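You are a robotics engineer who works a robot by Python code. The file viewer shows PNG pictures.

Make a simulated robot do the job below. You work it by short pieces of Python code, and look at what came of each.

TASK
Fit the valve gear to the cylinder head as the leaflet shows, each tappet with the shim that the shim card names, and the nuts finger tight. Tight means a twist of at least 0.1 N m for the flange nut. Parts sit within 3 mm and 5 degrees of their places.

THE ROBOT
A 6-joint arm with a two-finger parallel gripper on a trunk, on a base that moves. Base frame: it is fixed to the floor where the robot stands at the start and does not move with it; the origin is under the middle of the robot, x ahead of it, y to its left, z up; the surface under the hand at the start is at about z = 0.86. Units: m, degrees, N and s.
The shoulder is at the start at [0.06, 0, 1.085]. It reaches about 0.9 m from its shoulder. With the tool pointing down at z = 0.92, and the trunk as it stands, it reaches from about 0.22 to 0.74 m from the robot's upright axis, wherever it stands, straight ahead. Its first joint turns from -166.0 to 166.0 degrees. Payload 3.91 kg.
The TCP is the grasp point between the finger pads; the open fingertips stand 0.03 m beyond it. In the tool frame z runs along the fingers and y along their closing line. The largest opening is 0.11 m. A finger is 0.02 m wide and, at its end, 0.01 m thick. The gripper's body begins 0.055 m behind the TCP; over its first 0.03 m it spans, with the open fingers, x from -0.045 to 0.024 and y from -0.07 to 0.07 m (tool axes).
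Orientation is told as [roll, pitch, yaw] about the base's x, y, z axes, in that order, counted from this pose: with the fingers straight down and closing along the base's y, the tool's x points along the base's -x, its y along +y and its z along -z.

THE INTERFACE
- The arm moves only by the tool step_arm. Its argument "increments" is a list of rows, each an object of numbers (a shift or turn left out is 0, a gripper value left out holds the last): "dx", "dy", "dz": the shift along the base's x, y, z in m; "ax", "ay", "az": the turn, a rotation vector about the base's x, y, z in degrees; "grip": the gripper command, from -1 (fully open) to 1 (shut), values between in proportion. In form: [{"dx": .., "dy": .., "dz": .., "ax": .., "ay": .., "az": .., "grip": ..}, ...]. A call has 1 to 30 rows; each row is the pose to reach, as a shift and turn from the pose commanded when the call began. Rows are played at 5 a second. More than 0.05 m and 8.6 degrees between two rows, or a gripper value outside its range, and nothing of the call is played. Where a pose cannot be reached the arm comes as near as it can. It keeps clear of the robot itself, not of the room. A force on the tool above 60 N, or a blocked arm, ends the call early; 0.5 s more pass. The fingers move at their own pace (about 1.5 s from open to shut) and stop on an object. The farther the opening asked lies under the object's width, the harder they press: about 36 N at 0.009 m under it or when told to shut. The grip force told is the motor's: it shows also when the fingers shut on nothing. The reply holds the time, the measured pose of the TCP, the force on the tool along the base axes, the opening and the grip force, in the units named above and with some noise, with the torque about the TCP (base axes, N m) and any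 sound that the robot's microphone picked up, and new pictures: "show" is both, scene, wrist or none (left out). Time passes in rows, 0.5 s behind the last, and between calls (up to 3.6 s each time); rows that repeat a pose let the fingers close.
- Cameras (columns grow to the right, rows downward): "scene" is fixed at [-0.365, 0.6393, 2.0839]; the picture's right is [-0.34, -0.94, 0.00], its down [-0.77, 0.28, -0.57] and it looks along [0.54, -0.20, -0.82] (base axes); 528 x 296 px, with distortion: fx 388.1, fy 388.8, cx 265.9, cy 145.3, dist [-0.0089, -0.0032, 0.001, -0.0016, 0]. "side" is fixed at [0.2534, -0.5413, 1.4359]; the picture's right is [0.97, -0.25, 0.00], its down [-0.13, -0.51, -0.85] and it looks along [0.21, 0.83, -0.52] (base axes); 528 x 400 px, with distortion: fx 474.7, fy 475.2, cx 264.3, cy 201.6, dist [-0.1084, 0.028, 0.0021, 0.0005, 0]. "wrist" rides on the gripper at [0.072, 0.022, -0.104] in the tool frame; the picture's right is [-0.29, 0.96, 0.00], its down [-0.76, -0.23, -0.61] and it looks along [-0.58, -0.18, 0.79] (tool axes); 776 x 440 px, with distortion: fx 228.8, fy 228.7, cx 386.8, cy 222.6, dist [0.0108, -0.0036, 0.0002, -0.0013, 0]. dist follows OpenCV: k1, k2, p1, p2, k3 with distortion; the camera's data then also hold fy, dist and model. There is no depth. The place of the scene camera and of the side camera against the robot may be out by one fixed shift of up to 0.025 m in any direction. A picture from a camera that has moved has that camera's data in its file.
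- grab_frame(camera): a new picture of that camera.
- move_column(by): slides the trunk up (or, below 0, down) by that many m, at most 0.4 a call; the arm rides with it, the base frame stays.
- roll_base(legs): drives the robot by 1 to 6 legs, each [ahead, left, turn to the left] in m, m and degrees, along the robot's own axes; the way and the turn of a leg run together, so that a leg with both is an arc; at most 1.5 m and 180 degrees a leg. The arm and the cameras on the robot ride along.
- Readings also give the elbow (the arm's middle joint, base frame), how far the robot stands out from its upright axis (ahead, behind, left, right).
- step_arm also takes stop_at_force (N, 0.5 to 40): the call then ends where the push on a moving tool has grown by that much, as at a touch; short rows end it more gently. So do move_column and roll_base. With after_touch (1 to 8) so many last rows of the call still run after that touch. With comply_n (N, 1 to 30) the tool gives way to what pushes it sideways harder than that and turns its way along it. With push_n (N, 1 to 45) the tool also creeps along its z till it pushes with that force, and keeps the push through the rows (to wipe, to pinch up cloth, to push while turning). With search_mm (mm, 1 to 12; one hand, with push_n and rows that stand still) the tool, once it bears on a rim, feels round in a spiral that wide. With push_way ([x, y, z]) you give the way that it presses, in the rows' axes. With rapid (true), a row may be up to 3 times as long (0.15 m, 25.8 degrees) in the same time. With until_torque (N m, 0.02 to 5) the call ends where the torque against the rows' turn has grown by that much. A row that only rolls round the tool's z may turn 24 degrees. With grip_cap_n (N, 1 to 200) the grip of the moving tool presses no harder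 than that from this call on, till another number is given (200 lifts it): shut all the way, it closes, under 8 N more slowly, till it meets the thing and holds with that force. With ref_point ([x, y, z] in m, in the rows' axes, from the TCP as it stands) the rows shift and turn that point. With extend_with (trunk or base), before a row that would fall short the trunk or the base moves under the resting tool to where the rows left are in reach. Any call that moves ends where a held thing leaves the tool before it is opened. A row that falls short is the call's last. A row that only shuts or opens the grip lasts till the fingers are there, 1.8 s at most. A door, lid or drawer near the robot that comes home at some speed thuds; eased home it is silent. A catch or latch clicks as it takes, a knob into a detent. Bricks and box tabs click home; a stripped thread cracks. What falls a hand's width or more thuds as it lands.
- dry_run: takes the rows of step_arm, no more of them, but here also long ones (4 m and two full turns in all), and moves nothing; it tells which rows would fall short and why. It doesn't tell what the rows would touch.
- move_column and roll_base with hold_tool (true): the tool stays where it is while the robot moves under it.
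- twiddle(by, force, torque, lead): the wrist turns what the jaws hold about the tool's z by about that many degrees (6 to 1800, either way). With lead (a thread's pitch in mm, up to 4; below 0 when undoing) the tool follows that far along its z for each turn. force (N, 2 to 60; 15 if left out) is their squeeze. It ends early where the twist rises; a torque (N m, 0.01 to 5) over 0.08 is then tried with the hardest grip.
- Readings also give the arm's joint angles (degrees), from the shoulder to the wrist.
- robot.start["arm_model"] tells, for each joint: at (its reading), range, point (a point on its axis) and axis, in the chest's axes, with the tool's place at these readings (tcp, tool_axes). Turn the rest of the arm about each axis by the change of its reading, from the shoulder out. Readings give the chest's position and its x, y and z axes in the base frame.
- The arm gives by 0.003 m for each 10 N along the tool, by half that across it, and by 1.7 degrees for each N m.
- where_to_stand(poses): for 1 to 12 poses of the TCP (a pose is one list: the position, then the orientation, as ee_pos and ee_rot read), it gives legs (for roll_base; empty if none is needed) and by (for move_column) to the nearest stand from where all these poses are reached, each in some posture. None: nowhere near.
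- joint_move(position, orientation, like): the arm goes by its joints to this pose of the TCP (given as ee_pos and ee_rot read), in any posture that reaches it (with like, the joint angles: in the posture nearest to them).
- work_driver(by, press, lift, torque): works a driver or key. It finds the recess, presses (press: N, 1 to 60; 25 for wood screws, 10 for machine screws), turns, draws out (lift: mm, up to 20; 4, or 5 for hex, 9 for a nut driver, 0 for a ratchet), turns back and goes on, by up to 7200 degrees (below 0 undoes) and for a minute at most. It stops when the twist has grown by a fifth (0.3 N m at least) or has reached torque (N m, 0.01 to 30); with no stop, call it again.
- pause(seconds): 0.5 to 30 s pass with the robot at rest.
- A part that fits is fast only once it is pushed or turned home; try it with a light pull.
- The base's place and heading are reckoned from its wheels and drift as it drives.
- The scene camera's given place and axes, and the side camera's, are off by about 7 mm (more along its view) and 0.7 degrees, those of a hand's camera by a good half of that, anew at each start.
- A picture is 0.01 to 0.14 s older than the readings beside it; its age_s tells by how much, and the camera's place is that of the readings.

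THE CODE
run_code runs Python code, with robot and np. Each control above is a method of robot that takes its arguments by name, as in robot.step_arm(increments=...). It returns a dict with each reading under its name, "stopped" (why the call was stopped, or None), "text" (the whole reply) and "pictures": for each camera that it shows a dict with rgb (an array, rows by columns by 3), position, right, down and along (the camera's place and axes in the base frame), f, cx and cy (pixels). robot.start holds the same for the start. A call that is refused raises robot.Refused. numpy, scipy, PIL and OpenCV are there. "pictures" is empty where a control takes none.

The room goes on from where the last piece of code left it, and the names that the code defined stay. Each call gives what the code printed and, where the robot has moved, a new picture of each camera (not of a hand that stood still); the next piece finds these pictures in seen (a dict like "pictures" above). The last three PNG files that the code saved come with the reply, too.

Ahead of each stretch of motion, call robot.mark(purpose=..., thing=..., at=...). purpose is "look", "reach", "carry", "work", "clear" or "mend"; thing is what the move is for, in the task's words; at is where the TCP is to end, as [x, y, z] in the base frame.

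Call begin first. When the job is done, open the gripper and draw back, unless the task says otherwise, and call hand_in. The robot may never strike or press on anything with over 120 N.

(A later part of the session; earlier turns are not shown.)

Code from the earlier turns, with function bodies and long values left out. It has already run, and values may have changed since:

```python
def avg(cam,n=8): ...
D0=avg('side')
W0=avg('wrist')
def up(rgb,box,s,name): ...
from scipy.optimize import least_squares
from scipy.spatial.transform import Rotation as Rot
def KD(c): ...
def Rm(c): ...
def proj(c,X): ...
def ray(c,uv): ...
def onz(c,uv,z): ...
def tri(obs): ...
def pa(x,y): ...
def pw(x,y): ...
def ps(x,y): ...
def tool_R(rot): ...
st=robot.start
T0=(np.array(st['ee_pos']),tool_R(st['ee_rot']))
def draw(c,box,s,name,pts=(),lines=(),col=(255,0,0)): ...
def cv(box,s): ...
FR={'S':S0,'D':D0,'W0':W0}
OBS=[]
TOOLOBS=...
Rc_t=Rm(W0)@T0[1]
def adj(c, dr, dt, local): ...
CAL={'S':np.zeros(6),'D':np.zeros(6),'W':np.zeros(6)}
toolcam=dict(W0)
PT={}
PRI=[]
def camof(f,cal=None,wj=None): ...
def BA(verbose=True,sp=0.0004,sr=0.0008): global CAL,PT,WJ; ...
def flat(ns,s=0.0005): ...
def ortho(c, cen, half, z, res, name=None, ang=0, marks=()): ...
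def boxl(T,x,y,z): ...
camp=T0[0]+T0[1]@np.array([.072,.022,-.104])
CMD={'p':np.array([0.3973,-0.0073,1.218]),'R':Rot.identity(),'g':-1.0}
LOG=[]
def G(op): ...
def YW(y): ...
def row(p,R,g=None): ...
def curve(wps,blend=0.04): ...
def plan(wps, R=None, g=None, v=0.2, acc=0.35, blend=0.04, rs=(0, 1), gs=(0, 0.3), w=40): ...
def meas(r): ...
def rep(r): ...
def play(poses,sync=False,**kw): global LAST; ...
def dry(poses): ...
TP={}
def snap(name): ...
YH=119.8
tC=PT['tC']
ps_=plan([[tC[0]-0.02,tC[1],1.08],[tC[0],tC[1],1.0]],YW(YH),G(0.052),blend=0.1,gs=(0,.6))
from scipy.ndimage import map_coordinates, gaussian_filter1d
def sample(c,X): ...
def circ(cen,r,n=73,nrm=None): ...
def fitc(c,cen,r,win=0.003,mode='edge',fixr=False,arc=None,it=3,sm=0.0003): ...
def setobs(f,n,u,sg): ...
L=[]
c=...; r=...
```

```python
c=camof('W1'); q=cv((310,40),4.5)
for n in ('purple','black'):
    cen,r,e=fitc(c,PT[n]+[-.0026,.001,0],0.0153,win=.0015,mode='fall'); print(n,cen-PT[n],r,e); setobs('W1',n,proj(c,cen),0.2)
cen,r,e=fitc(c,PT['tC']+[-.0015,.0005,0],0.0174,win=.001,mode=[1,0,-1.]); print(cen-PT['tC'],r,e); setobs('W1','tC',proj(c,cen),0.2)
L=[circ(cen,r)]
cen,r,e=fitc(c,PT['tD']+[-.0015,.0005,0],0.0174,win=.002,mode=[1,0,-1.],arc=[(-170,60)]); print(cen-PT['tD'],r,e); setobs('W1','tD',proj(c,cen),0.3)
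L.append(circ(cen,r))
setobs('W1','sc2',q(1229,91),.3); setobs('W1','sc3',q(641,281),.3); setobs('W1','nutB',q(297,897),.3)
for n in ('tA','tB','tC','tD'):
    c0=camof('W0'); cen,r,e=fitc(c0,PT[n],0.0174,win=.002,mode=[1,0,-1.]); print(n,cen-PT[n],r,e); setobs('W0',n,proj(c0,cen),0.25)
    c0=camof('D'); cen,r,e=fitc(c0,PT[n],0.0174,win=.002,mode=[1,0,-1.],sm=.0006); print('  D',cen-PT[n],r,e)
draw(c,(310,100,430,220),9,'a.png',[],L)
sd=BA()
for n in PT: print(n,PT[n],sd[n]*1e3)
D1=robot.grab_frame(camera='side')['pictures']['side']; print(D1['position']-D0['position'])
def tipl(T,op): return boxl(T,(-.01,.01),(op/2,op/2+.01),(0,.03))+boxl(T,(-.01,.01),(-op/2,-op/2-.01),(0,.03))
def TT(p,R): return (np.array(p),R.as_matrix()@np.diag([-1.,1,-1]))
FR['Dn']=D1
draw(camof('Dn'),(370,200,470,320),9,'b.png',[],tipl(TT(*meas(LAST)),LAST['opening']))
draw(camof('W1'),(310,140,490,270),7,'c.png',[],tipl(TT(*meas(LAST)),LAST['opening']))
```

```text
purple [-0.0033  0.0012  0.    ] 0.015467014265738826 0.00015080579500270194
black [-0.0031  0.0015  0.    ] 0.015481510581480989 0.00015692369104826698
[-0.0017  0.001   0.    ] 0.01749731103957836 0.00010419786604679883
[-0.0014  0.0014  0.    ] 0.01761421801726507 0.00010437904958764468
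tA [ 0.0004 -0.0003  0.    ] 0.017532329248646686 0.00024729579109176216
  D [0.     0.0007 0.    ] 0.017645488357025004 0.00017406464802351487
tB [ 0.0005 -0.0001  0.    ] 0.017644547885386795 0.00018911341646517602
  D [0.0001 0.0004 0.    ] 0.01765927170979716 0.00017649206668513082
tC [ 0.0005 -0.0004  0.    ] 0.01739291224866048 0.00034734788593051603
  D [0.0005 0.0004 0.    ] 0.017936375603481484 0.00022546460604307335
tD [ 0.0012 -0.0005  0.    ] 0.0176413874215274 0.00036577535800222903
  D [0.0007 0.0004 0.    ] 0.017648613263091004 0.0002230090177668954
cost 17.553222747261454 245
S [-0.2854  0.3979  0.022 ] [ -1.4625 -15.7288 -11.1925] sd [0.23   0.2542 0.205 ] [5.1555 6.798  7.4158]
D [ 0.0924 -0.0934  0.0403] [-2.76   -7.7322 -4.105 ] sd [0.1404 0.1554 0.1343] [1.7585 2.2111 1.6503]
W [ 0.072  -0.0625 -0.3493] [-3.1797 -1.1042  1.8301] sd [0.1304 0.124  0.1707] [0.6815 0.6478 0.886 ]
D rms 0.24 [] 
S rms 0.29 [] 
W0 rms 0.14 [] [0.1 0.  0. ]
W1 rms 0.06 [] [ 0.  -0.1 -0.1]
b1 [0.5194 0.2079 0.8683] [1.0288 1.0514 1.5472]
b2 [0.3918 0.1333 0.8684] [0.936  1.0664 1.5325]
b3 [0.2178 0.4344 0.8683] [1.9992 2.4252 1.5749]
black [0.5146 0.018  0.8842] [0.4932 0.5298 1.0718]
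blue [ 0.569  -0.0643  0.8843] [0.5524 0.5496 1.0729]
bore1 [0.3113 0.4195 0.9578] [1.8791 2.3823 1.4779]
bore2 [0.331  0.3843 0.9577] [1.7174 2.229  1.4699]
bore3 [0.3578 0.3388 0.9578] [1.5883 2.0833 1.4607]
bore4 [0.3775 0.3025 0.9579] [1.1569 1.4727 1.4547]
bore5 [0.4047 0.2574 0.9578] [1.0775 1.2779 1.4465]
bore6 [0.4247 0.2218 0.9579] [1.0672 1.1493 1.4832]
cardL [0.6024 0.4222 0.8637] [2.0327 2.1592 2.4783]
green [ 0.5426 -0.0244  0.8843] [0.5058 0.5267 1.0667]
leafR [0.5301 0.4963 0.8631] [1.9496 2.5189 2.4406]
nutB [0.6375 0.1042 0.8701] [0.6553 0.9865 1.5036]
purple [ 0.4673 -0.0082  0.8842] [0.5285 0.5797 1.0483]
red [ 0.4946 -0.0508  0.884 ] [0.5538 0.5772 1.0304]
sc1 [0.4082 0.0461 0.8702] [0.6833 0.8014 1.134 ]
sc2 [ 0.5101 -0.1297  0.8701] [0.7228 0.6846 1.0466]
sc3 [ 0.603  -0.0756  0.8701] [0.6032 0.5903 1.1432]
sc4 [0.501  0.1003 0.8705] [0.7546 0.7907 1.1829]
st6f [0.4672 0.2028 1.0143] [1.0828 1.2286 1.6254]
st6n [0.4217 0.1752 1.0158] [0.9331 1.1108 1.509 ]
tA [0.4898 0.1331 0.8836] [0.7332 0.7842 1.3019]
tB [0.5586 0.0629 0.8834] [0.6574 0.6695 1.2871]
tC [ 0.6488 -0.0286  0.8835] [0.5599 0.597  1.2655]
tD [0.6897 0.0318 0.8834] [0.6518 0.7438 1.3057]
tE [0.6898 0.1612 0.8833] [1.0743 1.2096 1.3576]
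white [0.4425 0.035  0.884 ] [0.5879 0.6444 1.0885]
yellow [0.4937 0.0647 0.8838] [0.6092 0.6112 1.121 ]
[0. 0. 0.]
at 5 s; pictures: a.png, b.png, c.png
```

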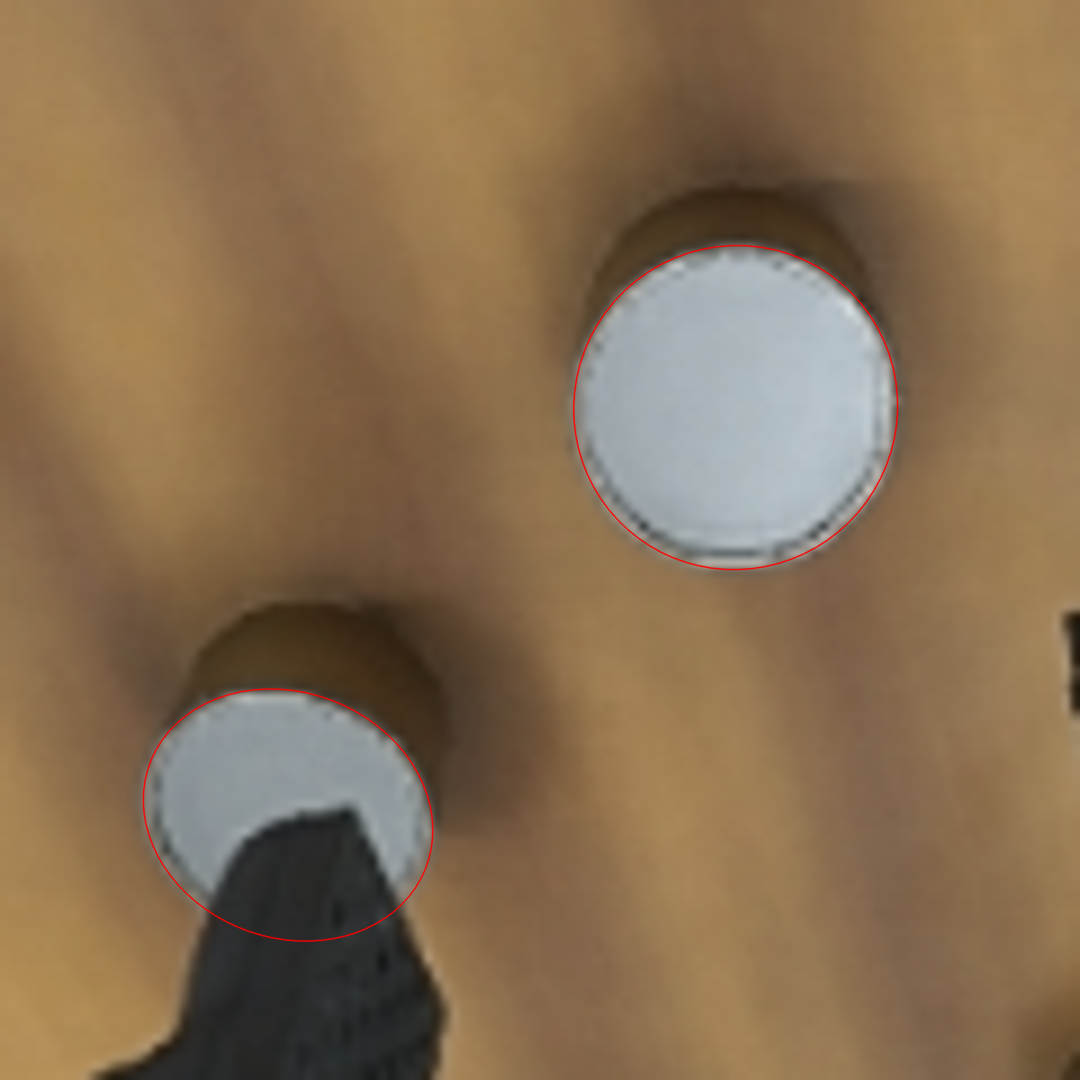

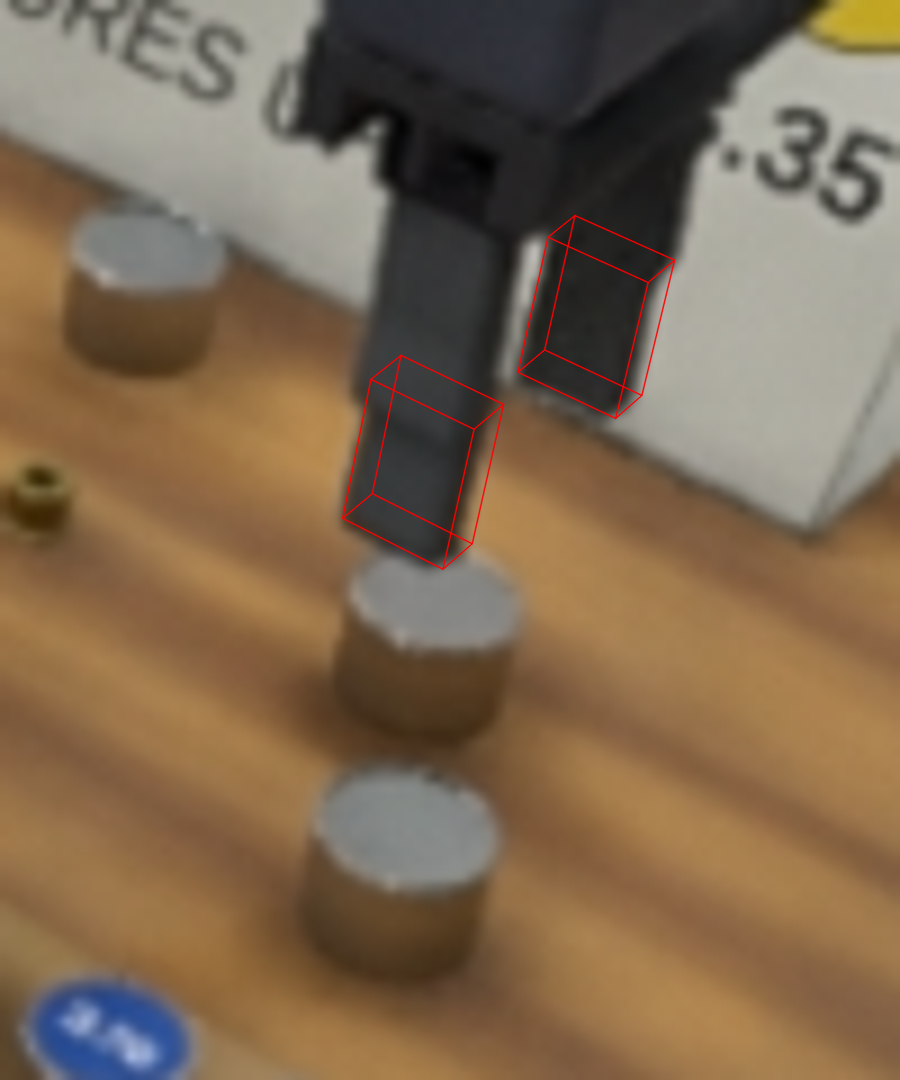

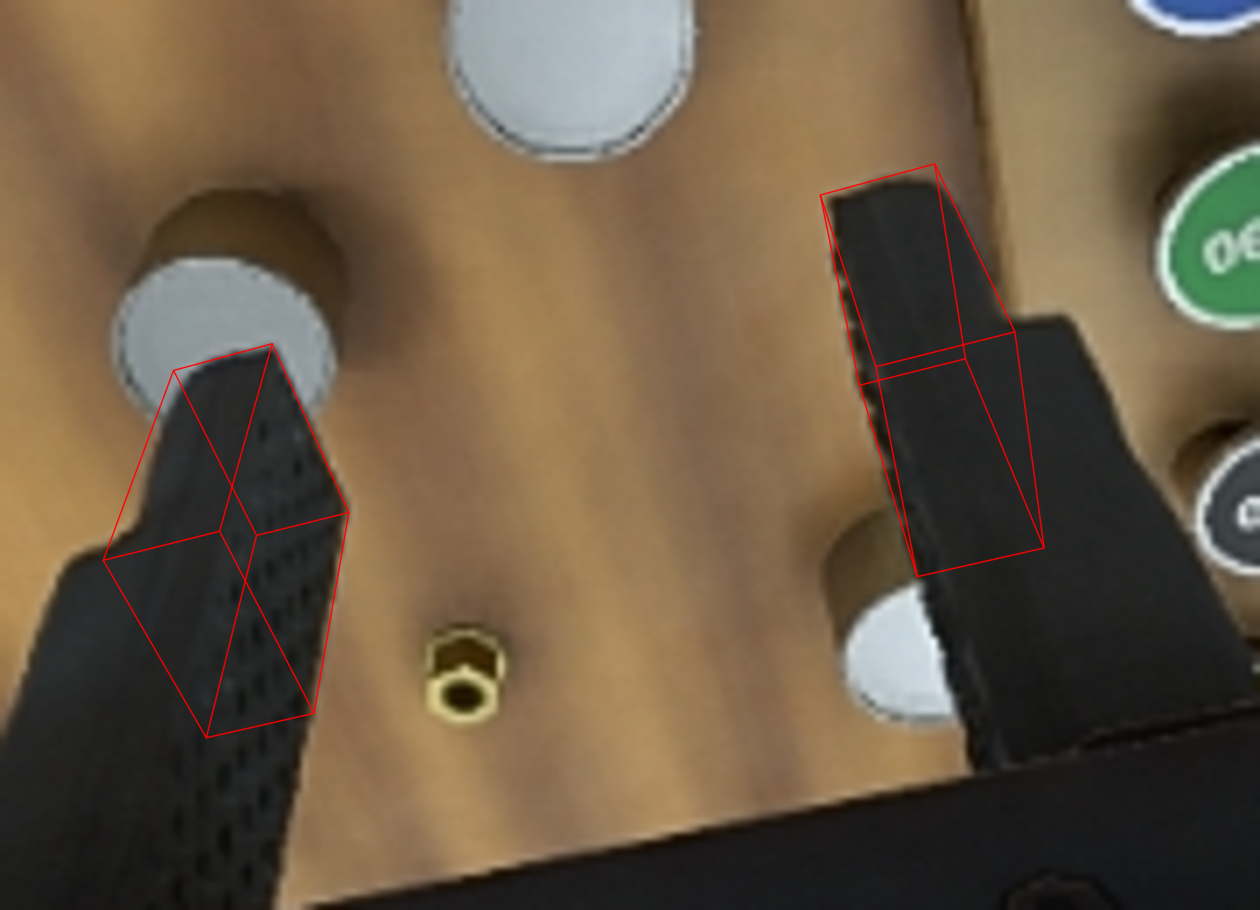

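```python
c=camof('W1')
L=[circ(PT['tC']-[0,0,h],.0175) for h in (0,.022,.026)]+[circ(PT['tD']-[0,0,h],.0175) for h in (0,.022,.026)]
draw(c,(310,100,430,220),8,'a.png',[],L)
c=camof('W0'); L=[]
for n in ('bore4','bore5','bore6'):
    L+=[circ(PT[n],.018),circ(PT[n],.0205),circ(PT[n]-[0,0,.02],.018)]
draw(c,(520,0,670,110),8,'b.png',[],L)
up(W0['rgb'],(520,0,670,110),8,'c.png')
```

```text
at 5 s; pictures: a.png, b.png, c.png
```

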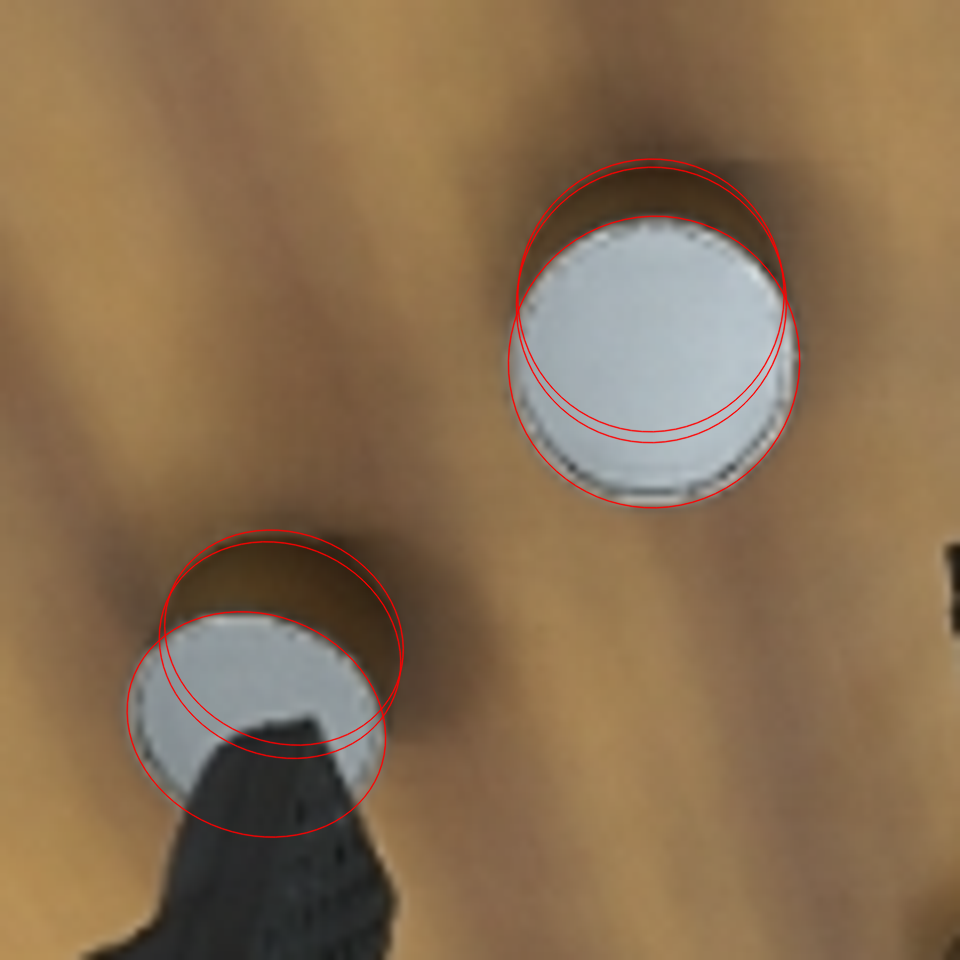

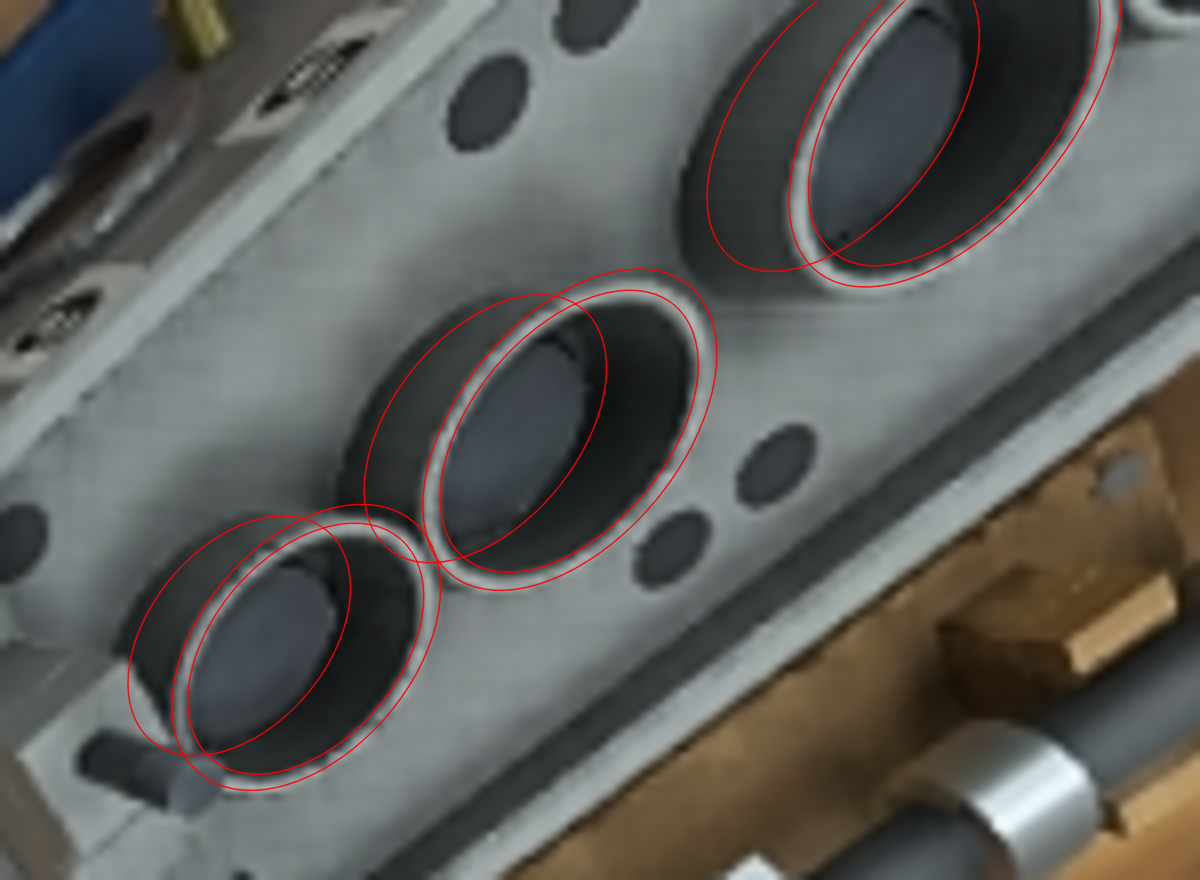

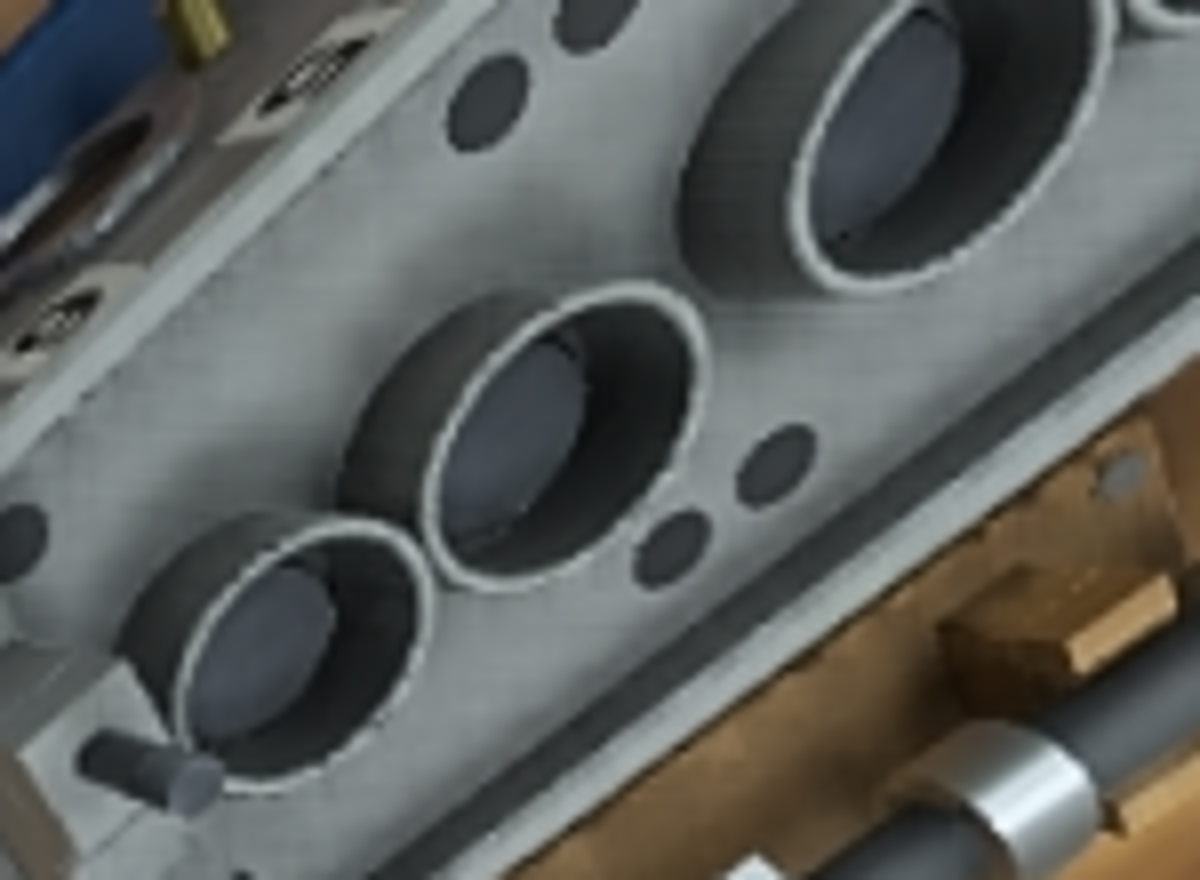

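```python
MOUNT=np.array([.0723,.0228,-.1045])
def tcp_from_cam(f):
    c=FR[f]; Rt=Rm(c).T@Rc_t   # tool axes in base
    return c['position']-Rt@MOUNT,Rt
OFF=np.array([.0004,.0008,.0013])
def hold(g,n=1): return [(CMD['p'].copy(),CMD['R'],g)]*n
tgt=np.r_[PT['tC'][:2],PT['tC'][2]-0.008+0.03]
r=play(plan([tgt-OFF],v=0.12,acc=.25))
snap('W2'); print(tcp_from_cam('W2')[0]-tgt)
c=camof('W2'); cen,rr,e=fitc(c,PT['tC'],0.0175,win=.0015,mode=[1,0,-1.],arc=[(80,160),(260,340)]); print(cen-PT['tC'],rr,e)
draw(c,(310,120,490,270),7,'a.png',[],[circ(PT['tC'],.0175)])
if np.linalg.norm(cen-PT['tC'])<0.0025:
    r=play(hold(G(0.024),1),grip_cap_n=30)
    snap('W3'); draw(camof('W3'),(310,120,490,270),7,'b.png',[],[circ(PT['tC'],.0175)])
```

```text
t 6.5 pos [ 0.6485 -0.0297  0.9052] err mm [ 0.1 -0.3  1. ] rot [0.3, -0.1, 120.0] F [0.0, 0.2, -0.8] M [0.02, -0.01, 0.01] op 0.0517 gf 0.1 stopped None
  > joints allow a turn about the tool's z of: [290.0, -50.0]
[-0.0002 -0.0007 -0.0029]
[ 0.0003 -0.0001  0.    ] 0.016844049035574963 0.00029554459621680457
t 7.5 pos [ 0.6481 -0.0297  0.905 ] err mm [-0.3 -0.3  0.8] rot [0.2, 0.1, 119.9] F [0.0, 0.7, 0.2] M [-0.03, -0.02, 0.0] op 0.0245 gf 0.0 stopped None
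  > mean force: [-0.07, -0.27, 0.24]
  > joints allow a turn about the tool's z of: [290.0, -50.0]
at 7 s; pictures: scene, wrist, side, a.png, b.png
```

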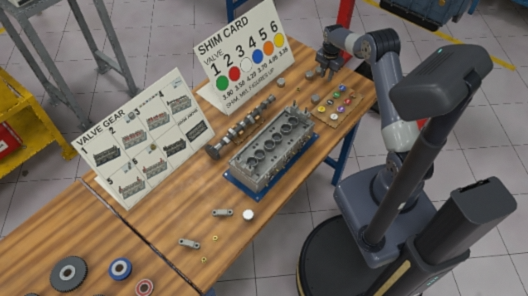

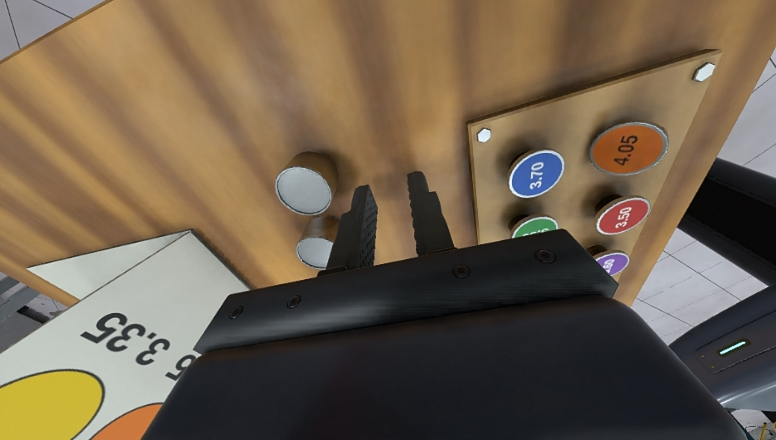

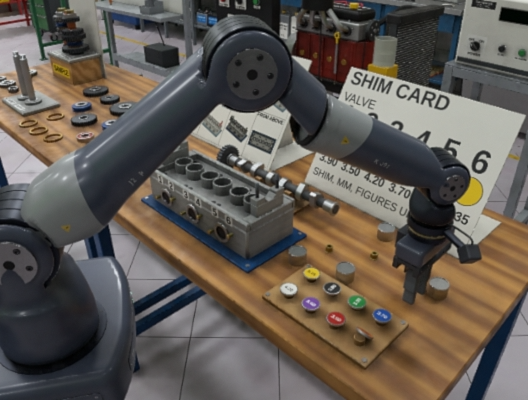

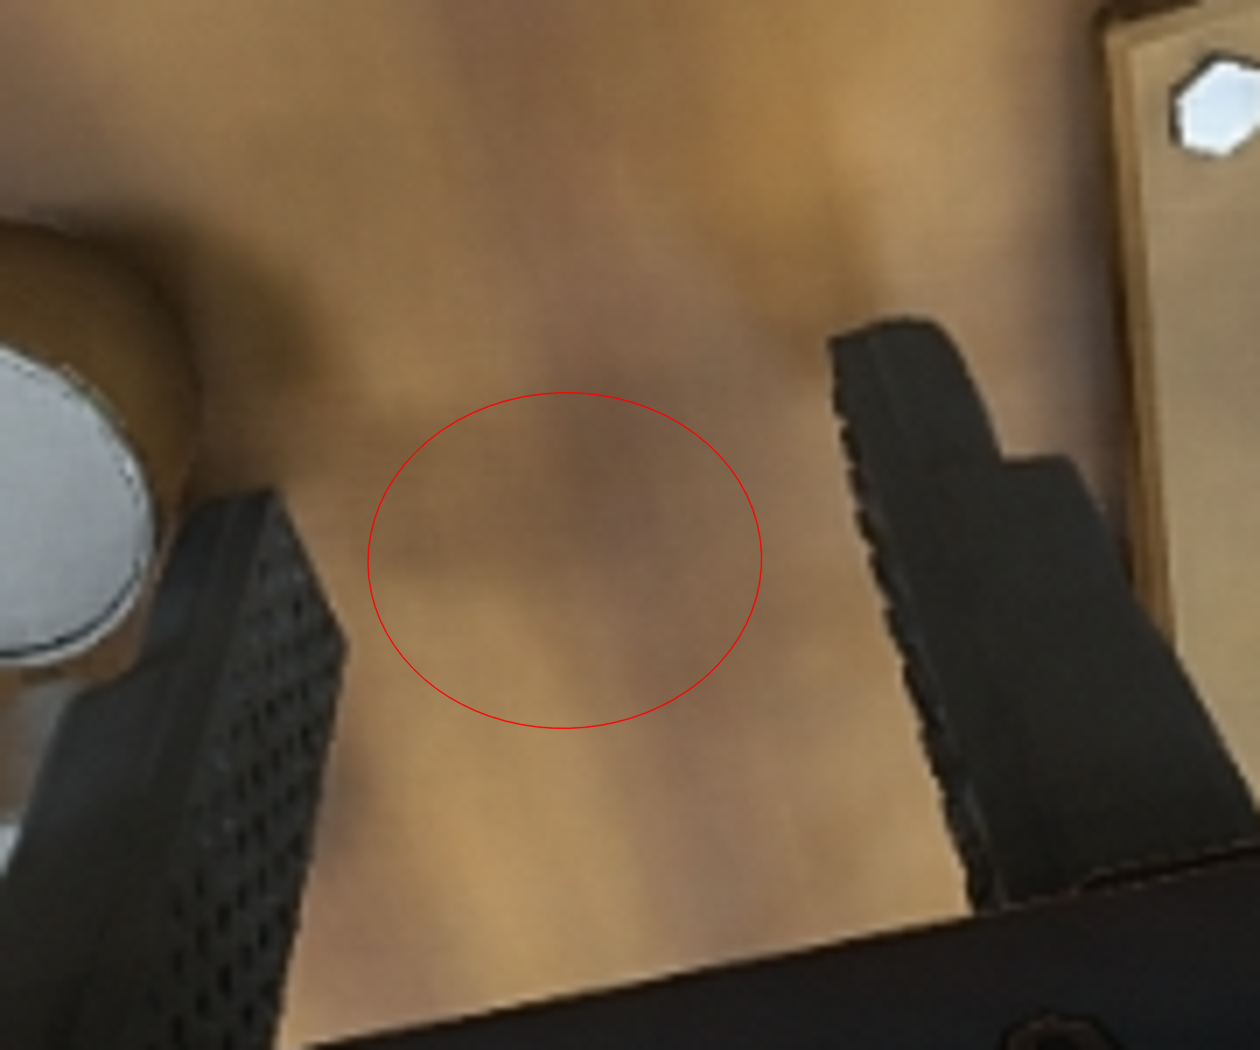

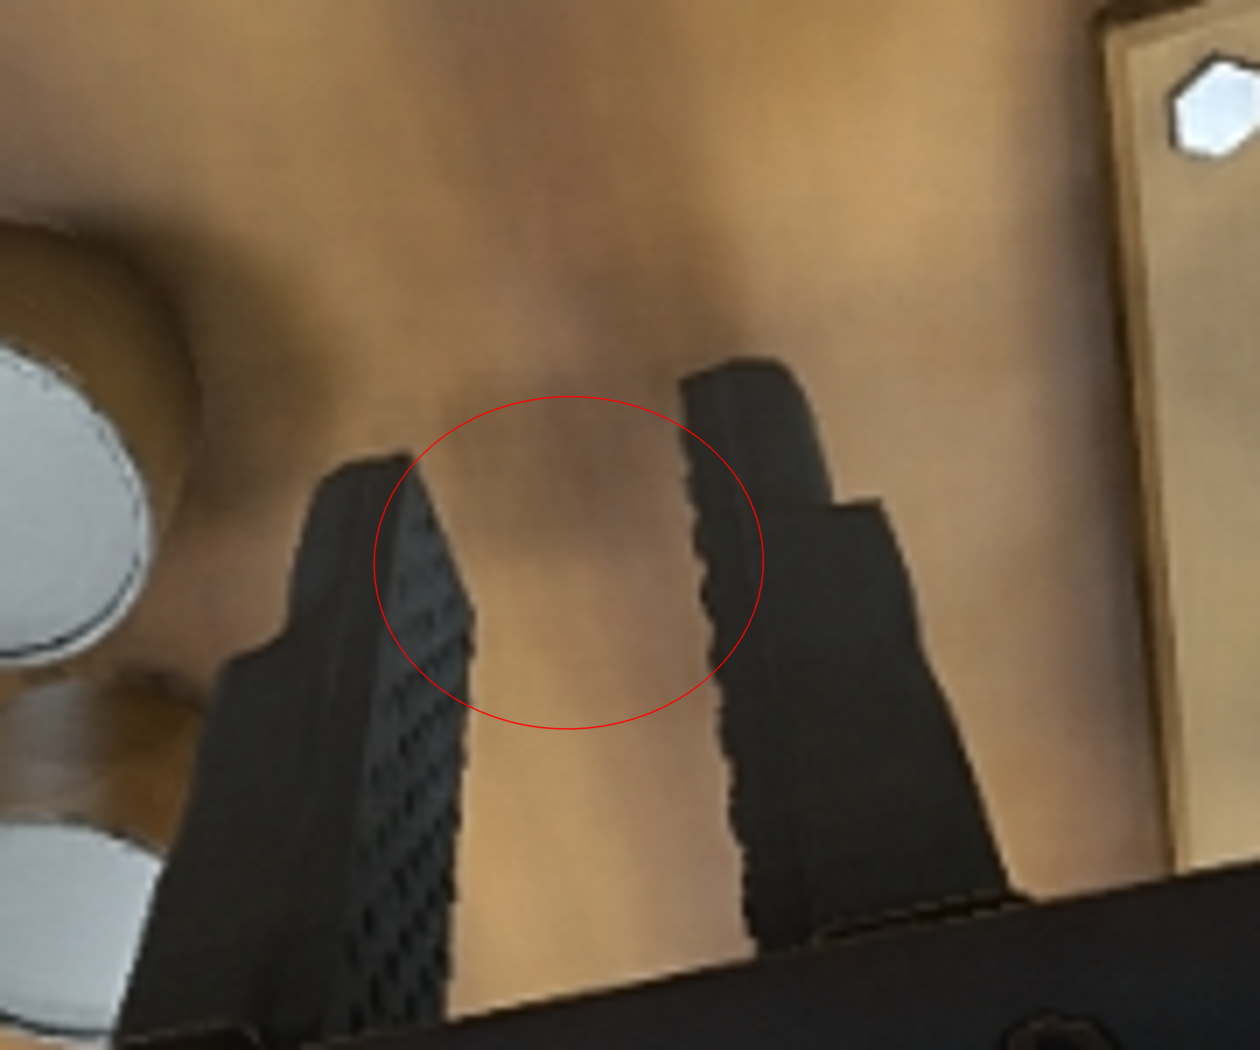

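```python
for f in ('W1','W2','W3'):
    p,R=tcp_from_cam(f); print(f,'cmd',TP[f][0],'cam',p,'ee',TP[f][2][0],Rot.from_matrix(R@np.diag([-1.,1,-1])).as_euler('xyz',degrees=True),TP[f][2][1].as_euler('xyz',degrees=True),FR[f]['age_s'])
for i in range(3):
    c=robot.grab_frame(camera='wrist')['pictures']['wrist']; print(c['position'],c['along'])
print(seen['wrist']['position'],seen['wrist']['along'], FR['W3']['position'])
c=camof('W3'); p0=onz(c,[304,190],PT['tC'][2]); print(p0)
cen,rr,e=fitc(c,p0,0.0175,win=.002,mode=[1,0,-1.]); print(cen,rr,e,cen-PT['tC'])
draw(c,(250,40,740,290),3,'a.png',list(PT.values()),[circ(cen,rr)])
FR['Dn']=seen['side']; draw(camof('Dn'),(260,200,480,380),6,'b.png',list(PT.values()),[circ(cen,rr)])
```

```text
W1 cmd [ 0.6503 -0.0288  1.    ] cam [ 0.6505 -0.0277  1.0013] ee [ 0.6506 -0.028   1.0015] [  0.2594  -0.1373 119.8932] [  0.2  -0.1 120. ] 0.034
W2 cmd [ 0.6484 -0.0294  0.9042] cam [ 0.6486 -0.0293  0.9027] ee [ 0.6485 -0.0297  0.9052] [  0.3181  -0.0798 119.9087] [  0.3  -0.1 120. ] 0.031
W3 cmd [ 0.6484 -0.0294  0.9042] cam [ 0.6492 -0.0301  0.9039] ee [ 0.6481 -0.0297  0.905 ] [  0.3187   0.1311 119.7855] [  0.2   0.1 119.9] 0.045
[ 0.6657 -0.1037  1.0087] [-0.1391  0.5893 -0.7959]
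[ 0.6657 -0.1037  1.0087] [-0.1391  0.5893 -0.7959]
[ 0.6657 -0.1037  1.0087] [-0.1391  0.5893 -0.7959]
[ 0.6657 -0.1037  1.0087] [-0.1391  0.5893 -0.7959] [ 0.6657 -0.1037  1.0087]
[ 0.7021 -0.0246  0.8835]
[ 0.7024 -0.0229  0.8835] 0.01699778866198929 4.949952766949174e-05 [0.0536 0.0057 0.    ]
at 7 s; pictures: a.png, b.png
```

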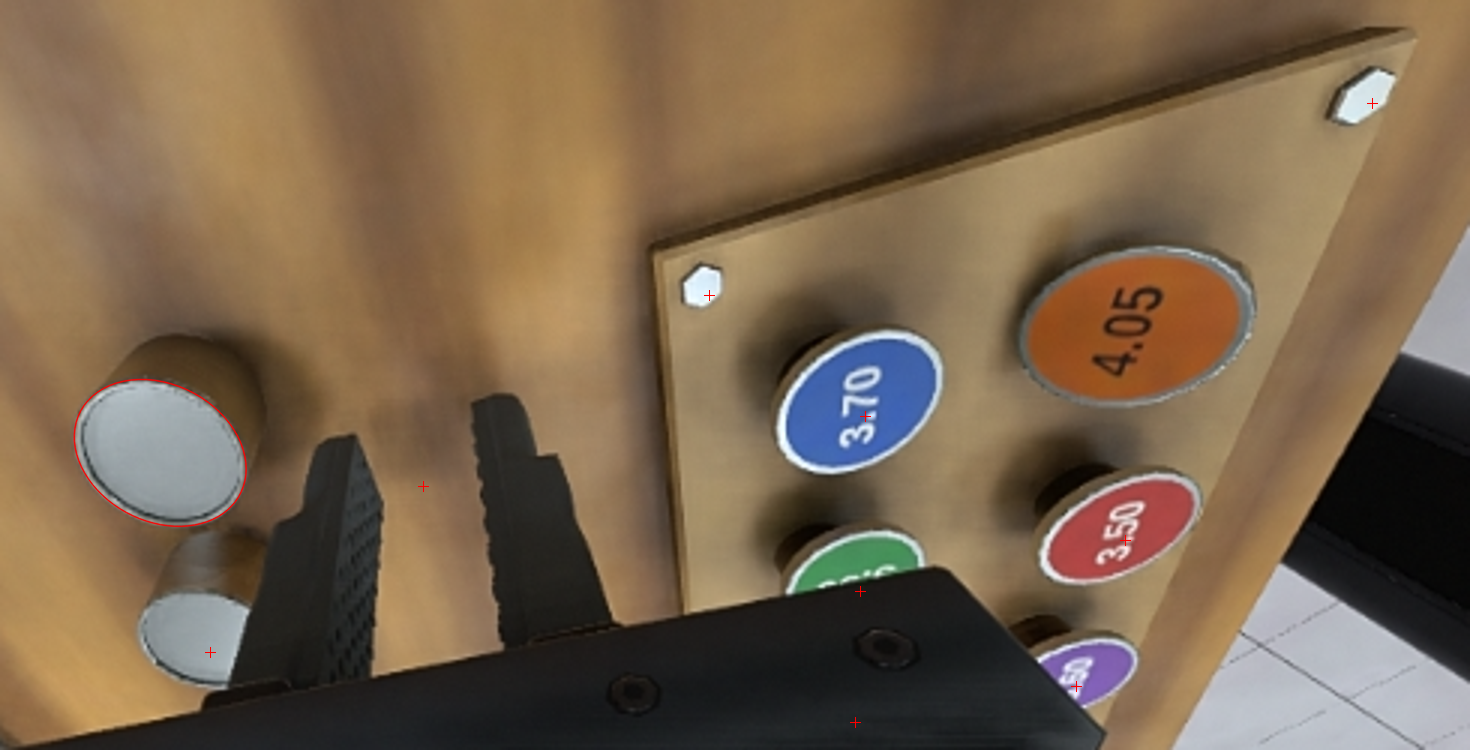

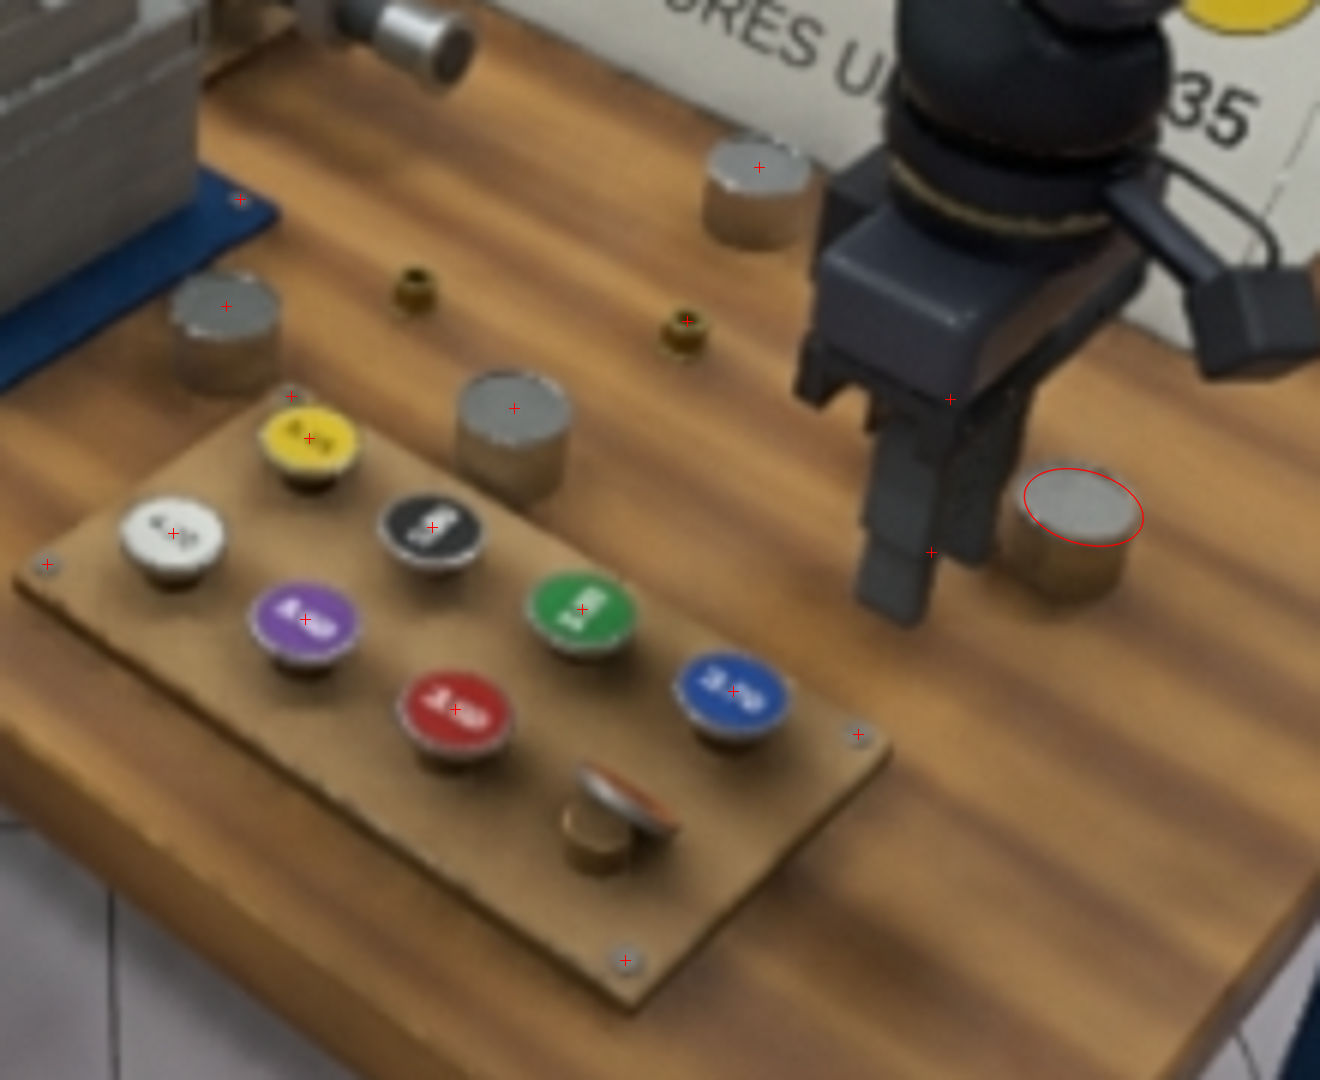

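```python
MOUNT=np.array([.072,.022,-.104]); FLIP=np.diag([-1.,1,-1])
RAW={f:dict(FR[f]) for f in FR if f[0]=='W'}
TP['W0']=(np.array([0.3973,-0.0073,1.218]),Rot.identity(),(np.array(st['ee_pos']),Rot.identity()))
# camera axes in the tool frame, from the stated mount
az=np.radians(16.83); TCPF={}
def fuse(f):
    c=RAW[f]; Rt=Rm(c).T@Rc_t; p1=c['position']-Rt@MOUNT; R1=Rot.from_matrix(Rt@FLIP)
    p2,R2=TP[f][2]; p=(p1+p2)/2; R=Rot.concatenate([R1,R2]).mean()
    TCPF[f]=(p,R); Rt=R.as_matrix()@FLIP; q=dict(c); q['position']=p+Rt@MOUNT; q['right'],q['down'],q['along']=Rc_t@Rt.T; FR[f]=q
for f in RAW: fuse(f)
toolcam['position']=MOUNT.copy()
def snap(name):
    RAW[name]=robot.grab_frame(camera='wrist')['pictures']['wrist']; TP[name]=(CMD['p'].copy(),CMD['R'],meas(LAST)); fuse(name); return camof(name)
def contrast(c,cen,r,d=0.0012):
    return np.median(np.linalg.norm(sample(c,circ(cen,r-d))-sample(c,circ(cen,r+d)),axis=1))
def blob(c,X,r):
    # centroid of a bright bolt head
    g=np.arange(-r,r,r/25); U,V=np.meshgrid(g,g); Q=X+np.dstack([U,V,0*U]); I=sample(c,Q); b=I[...,2]
    m=(b>(np.percentile(b,97)+np.percentile(b,20))/2)&(U*U+V*V<r*r); return Q[m].mean(0)
for f in ('W2','W3'):
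    c=camof(f)
    for n in ('blue','red'):
        cen,r_,e=fitc(c,PT[n]+[.0005,-.0015,0],0.0153,win=.002,mode='fall'); print(f,n,(cen-PT[n])*1e3,r_,e); setobs(f,n,proj(c,cen),0.2)
    cen,r_,e=fitc(c,[.7024,-.0229,.8835],0.017,win=.002,mode=[1,0,-1.]); print(cen,r_,e); setobs(f,'tC2',proj(c,cen),.2)
    for n in ('sc2','sc3'): setobs(f,n,proj(c,blob(c,PT[n]+[.001,-.002,0],.008)),.3)
c=camof('Dn'); cen,r_,e=fitc(c,[.7014,-.0219,.8835],0.0175,win=.003,mode=[1,0,-1.],sm=.0006); print(cen,r_,e); setobs('Dn','tC2',proj(c,cen),.3)
for n in ('tA','tB','tC','tD','tE'):
    c=camof('D'); cen,r_,e=fitc(c,PT[n],0.0175,win=.002,mode=[1,0,-1.],sm=.0006); print(n,(cen-PT[n])*1e3,r_,e); setobs('D',n,proj(c,cen),.3)
PRI[2]=flat(['tA','tB','tC','tD','tE','tC2'],.0002)
# finger corners at other openings
q=cv((310,120),7)
TOOLOBS+=[(np.array([.01,.0259,.03]),q(828,338)),(np.array([.01,-.0259,.03]),q(273,487)),(np.array([-.01,-.0259,.03]),q(348,645)),(np.array([.01,.0122,.03]),q(680,380)),(np.array([.01,-.0122,.03]),q(410,452)),(np.array([-.01,-.0122,.03]),q(475,612))]
sd=BA(sp=.0006,sr=.0015)
for n in PT: print(n,PT[n],sd[n]*1e3)
tc=adj(toolcam,CAL['W'][:3],CAL['W'][3:],True)
print([np.round(proj(tc,p)-u,1) for p,u in TOOLOBS])
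for f,n in (('W1','blue'),('W3','blue'),('W2','blue')): print(fitc(camof(f),PT[n],.0153,win=.001,mode='fall'))
for f,n in (('W1','tC'),('W3','tC2'),('W2','tC2')): print(fitc(camof(f),PT[n],.0175,win=.001,mode=[1,0,-1.]))
```

```text
W2 blue [ 2.616  -0.8393  0.    ] 0.014703244341574797 5.3331008189818827e-05
W2 red [ 4.0007 -1.2114  0.    ] 0.014826908569174773 0.00010687179533442478
[ 0.7018 -0.0219  0.8835] 0.016967599907699592 9.21994915436072e-05
W3 blue [ 2.2303 -0.8056  0.    ] 0.01483772067304933 4.916785922434503e-05
W3 red [ 2.8664 -0.9169  0.    ] 0.014941232299834668 0.00010617114117051385
[ 0.7023 -0.0221  0.8835] 0.017053282748392632 5.331115720349101e-05
[ 0.7021 -0.0201  0.8835] 0.01759629749920673 0.00040859874212370714
tA [0.0208 0.7992 0.    ] 0.017537303177811183 0.0001893851729587396
tB [0.2018 0.4484 0.    ] 0.017561478735411862 0.00017432255462244105
tC [0.4712 0.4181 0.    ] 0.017831387614907535 0.00023605504337985894
tD [0.5844 0.499  0.    ] 0.017554762793633487 0.00023048077093167866
tE [-0.1429  0.4757  0.    ] 0.017947328961189054 0.0002104720085843912
cost 23.935180147227406 292
S [-0.2678  0.4479  0.0291] [ -3.6763 -13.0256  -9.4587] sd [0.2262 0.2522 0.2032] [5.0528 6.7623 7.195 ]
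D [ 0.0093 -0.107   0.0977] [-3.0403 -9.0781 -2.6147] sd [0.1361 0.1572 0.1187] [1.7556 2.0381 1.5258]
W [ 0.0712 -0.1268 -0.3506] [-2.537  -1.1567  0.7717] sd [0.1355 0.1308 0.1614] [0.5199 0.5018 0.822 ]
D rms 0.24 [] 
S rms 0.30 [] 
W0 rms 0.15 [] [-0.   0.1  0. ]
W1 rms 0.15 [] [ 0.2 -0.2 -0.7]
W2 rms 0.10 [] [ 0.2 -0.1  0.6]
W3 rms 0.11 [] [-0.2  0.3 -0. ]
Dn rms 0.09 [] 
b1 [0.5195 0.208  0.867 ] [1.0829 1.0846 1.4319]
b2 [0.3915 0.1334 0.867 ] [0.9526 1.1174 1.4217]
b3 [0.217  0.4354 0.867 ] [1.9893 2.4047 1.4674]
black [0.5146 0.0176 0.8831] [0.5068 0.5957 0.9045]
blue [ 0.5692 -0.065   0.883 ] [0.497  0.5442 0.8661]
bore1 [0.3109 0.4204 0.9567] [1.897  2.3651 1.4091]
bore2 [0.3306 0.3852 0.9566] [1.7388 2.2214 1.401 ]
bore3 [0.3575 0.3395 0.9567] [1.6145 2.084  1.3914]
bore4 [0.3772 0.3032 0.9568] [1.1936 1.4932 1.385 ]
bore5 [0.4045 0.2579 0.9567] [1.1189 1.3058 1.3769]
bore6 [0.4246 0.2222 0.9568] [1.1097 1.1835 1.415 ]
cardL [0.6027 0.4229 0.8623] [2.0782 2.1144 2.3697]
green [ 0.5426 -0.0249  0.8832] [0.4877 0.5701 0.896 ]
leafR [0.5303 0.4972 0.8617] [2.0011 2.4649 2.3322]
nutB [0.6379 0.1042 0.8689] [0.6761 1.0087 1.3712]
purple [ 0.4672 -0.0087  0.883 ] [0.5213 0.644  0.8844]
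red [ 0.4945 -0.0514  0.8828] [0.5184 0.606  0.8503]
sc1 [0.4078 0.0457 0.8693] [0.6827 0.8607 0.9635]
sc2 [ 0.5099 -0.1305  0.8694] [0.6502 0.6434 0.8458]
sc3 [ 0.6032 -0.0763  0.8691] [0.5034 0.541  0.933 ]
sc4 [0.5009 0.1001 0.8695] [0.7873 0.8296 1.0033]
st6f [0.4673 0.2031 1.0134] [1.1276 1.2584 1.5895]
st6n [0.4216 0.1755 1.015 ] [0.972  1.1474 1.475 ]
tA [0.4897 0.1331 0.8825] [0.7579 0.8234 1.0746]
tB [0.5586 0.0626 0.8825] [0.6512 0.7112 1.0712]
tC [ 0.6493 -0.0292  0.8825] [0.4964 0.5998 1.0638]
tD [0.6904 0.0314 0.8825] [0.5909 0.7344 1.0762]
tE [0.6899 0.1612 0.8825] [1.0595 1.1707 1.0838]
white [0.4423 0.0347 0.8828] [0.5975 0.7121 0.9286]
yellow [0.4937 0.0644 0.8827] [0.6395 0.6772 0.9598]
tC2 [ 0.7023 -0.0212  0.8825] [0.5973 0.7691 1.0857]
[array([-0.1, -0.8]), array([-0.4,  0.2]), array([0.1, 0.2]), array([0.6, 0.9]), array([-0.8, -0.2]), array([ 0.3, -0.5]), array([0.5, 1. ]), array([-1.3, -0.4]), array([ 0.5, -0.8]), array([0.8, 1.1])]
(array([ 0.569 , -0.0649,  0.883 ]), np.float64(0.015132896538086757), np.float64(9.656259790720334e-05))
(array([ 0.5692, -0.065 ,  0.883 ]), np.float64(0.01506752139405686), np.float64(5.160928093279546e-05))
(array([ 0.5692, -0.065 ,  0.883 ]), np.float64(0.01502962231473013), np.float64(5.2157149361443944e-05))
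(array([ 0.6493, -0.0291,  0.8825]), np.float64(0.017369035530036474), np.float64(0.00010061326919375696))
(array([ 0.7023, -0.0213,  0.8825]), np.float64(0.01732034704683156), np.float64(5.26192218381763e-05))
(array([ 0.7023, -0.0212,  0.8825]), np.float64(0.017308163819358874), np.float64(9.708436062701181e-05))
at 7 s; pictures: none, as the robot has not moved
```

```python
OFF=np.array([.0002,0.0001,.0005])
tgt=np.r_[PT['tC2'][:2],PT['tC2'][2]-0.008+0.03]
robot.mark(purpose='mend',thing='tappet',at=[float(x) for x in tgt])
p=CMD['p']
r=play(plan([p+[0,0,.035],np.r_[tgt[:2],p[2]+.035],tgt-OFF],g=G(0.052),gs=(.2,.5),v=0.1,acc=.25,blend=.02),grip_cap_n=200)
c=snap('W4')
cen,rr,e=fitc(c,PT['tC2'],0.0173,win=.002,mode=[1,0,-1.]); ct=contrast(c,cen,rr); print(cen-PT['tC2'],rr,e,ct,TCPF['W4'][0]-tgt)
draw(c,(310,120,490,270),7,'a.png',[],[circ(cen,rr)])
if np.linalg.norm(cen-PT['tC2'])<0.0025 and ct>40 and e<.0002:
    r=play(hold(G(0.026),1))
    c=snap('W5'); draw(c,(310,120,490,270),7,'b.png',[],[circ(cen,rr)])
```

```text
t 9.3 pos [ 0.7017 -0.0204  0.905 ] err mm [-0.4  0.9  1. ] rot [0.2, 0.1, 119.8] F [0.2, 0.1, 0.1] M [0.03, -0.02, 0.0] op 0.0518 gf 0.0 stopped None
  > joints allow a turn about the tool's z of: [290.0, -50.0]
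[0.     0.0008 0.    ] 0.017366960059572615 0.0001097810353173641 68.67707416125704 [-0.0008  0.0002  0.0005]
t 10.1 pos [ 0.7026 -0.0215  0.9078] err mm [ 0.5 -0.2  3.8] rot [0.1, 0.0, 119.8] F [-0.4, 0.1, 0.7] M [0.01, 0.0, 0.02] op 0.0343 gf 30.6 stopped None
  > mean force: [-0.16, -0.07, -0.12]
  > joints allow a turn about the tool's z of: [290.0, -50.0]
at 10 s; pictures: scene, wrist, side, a.png, b.png
```

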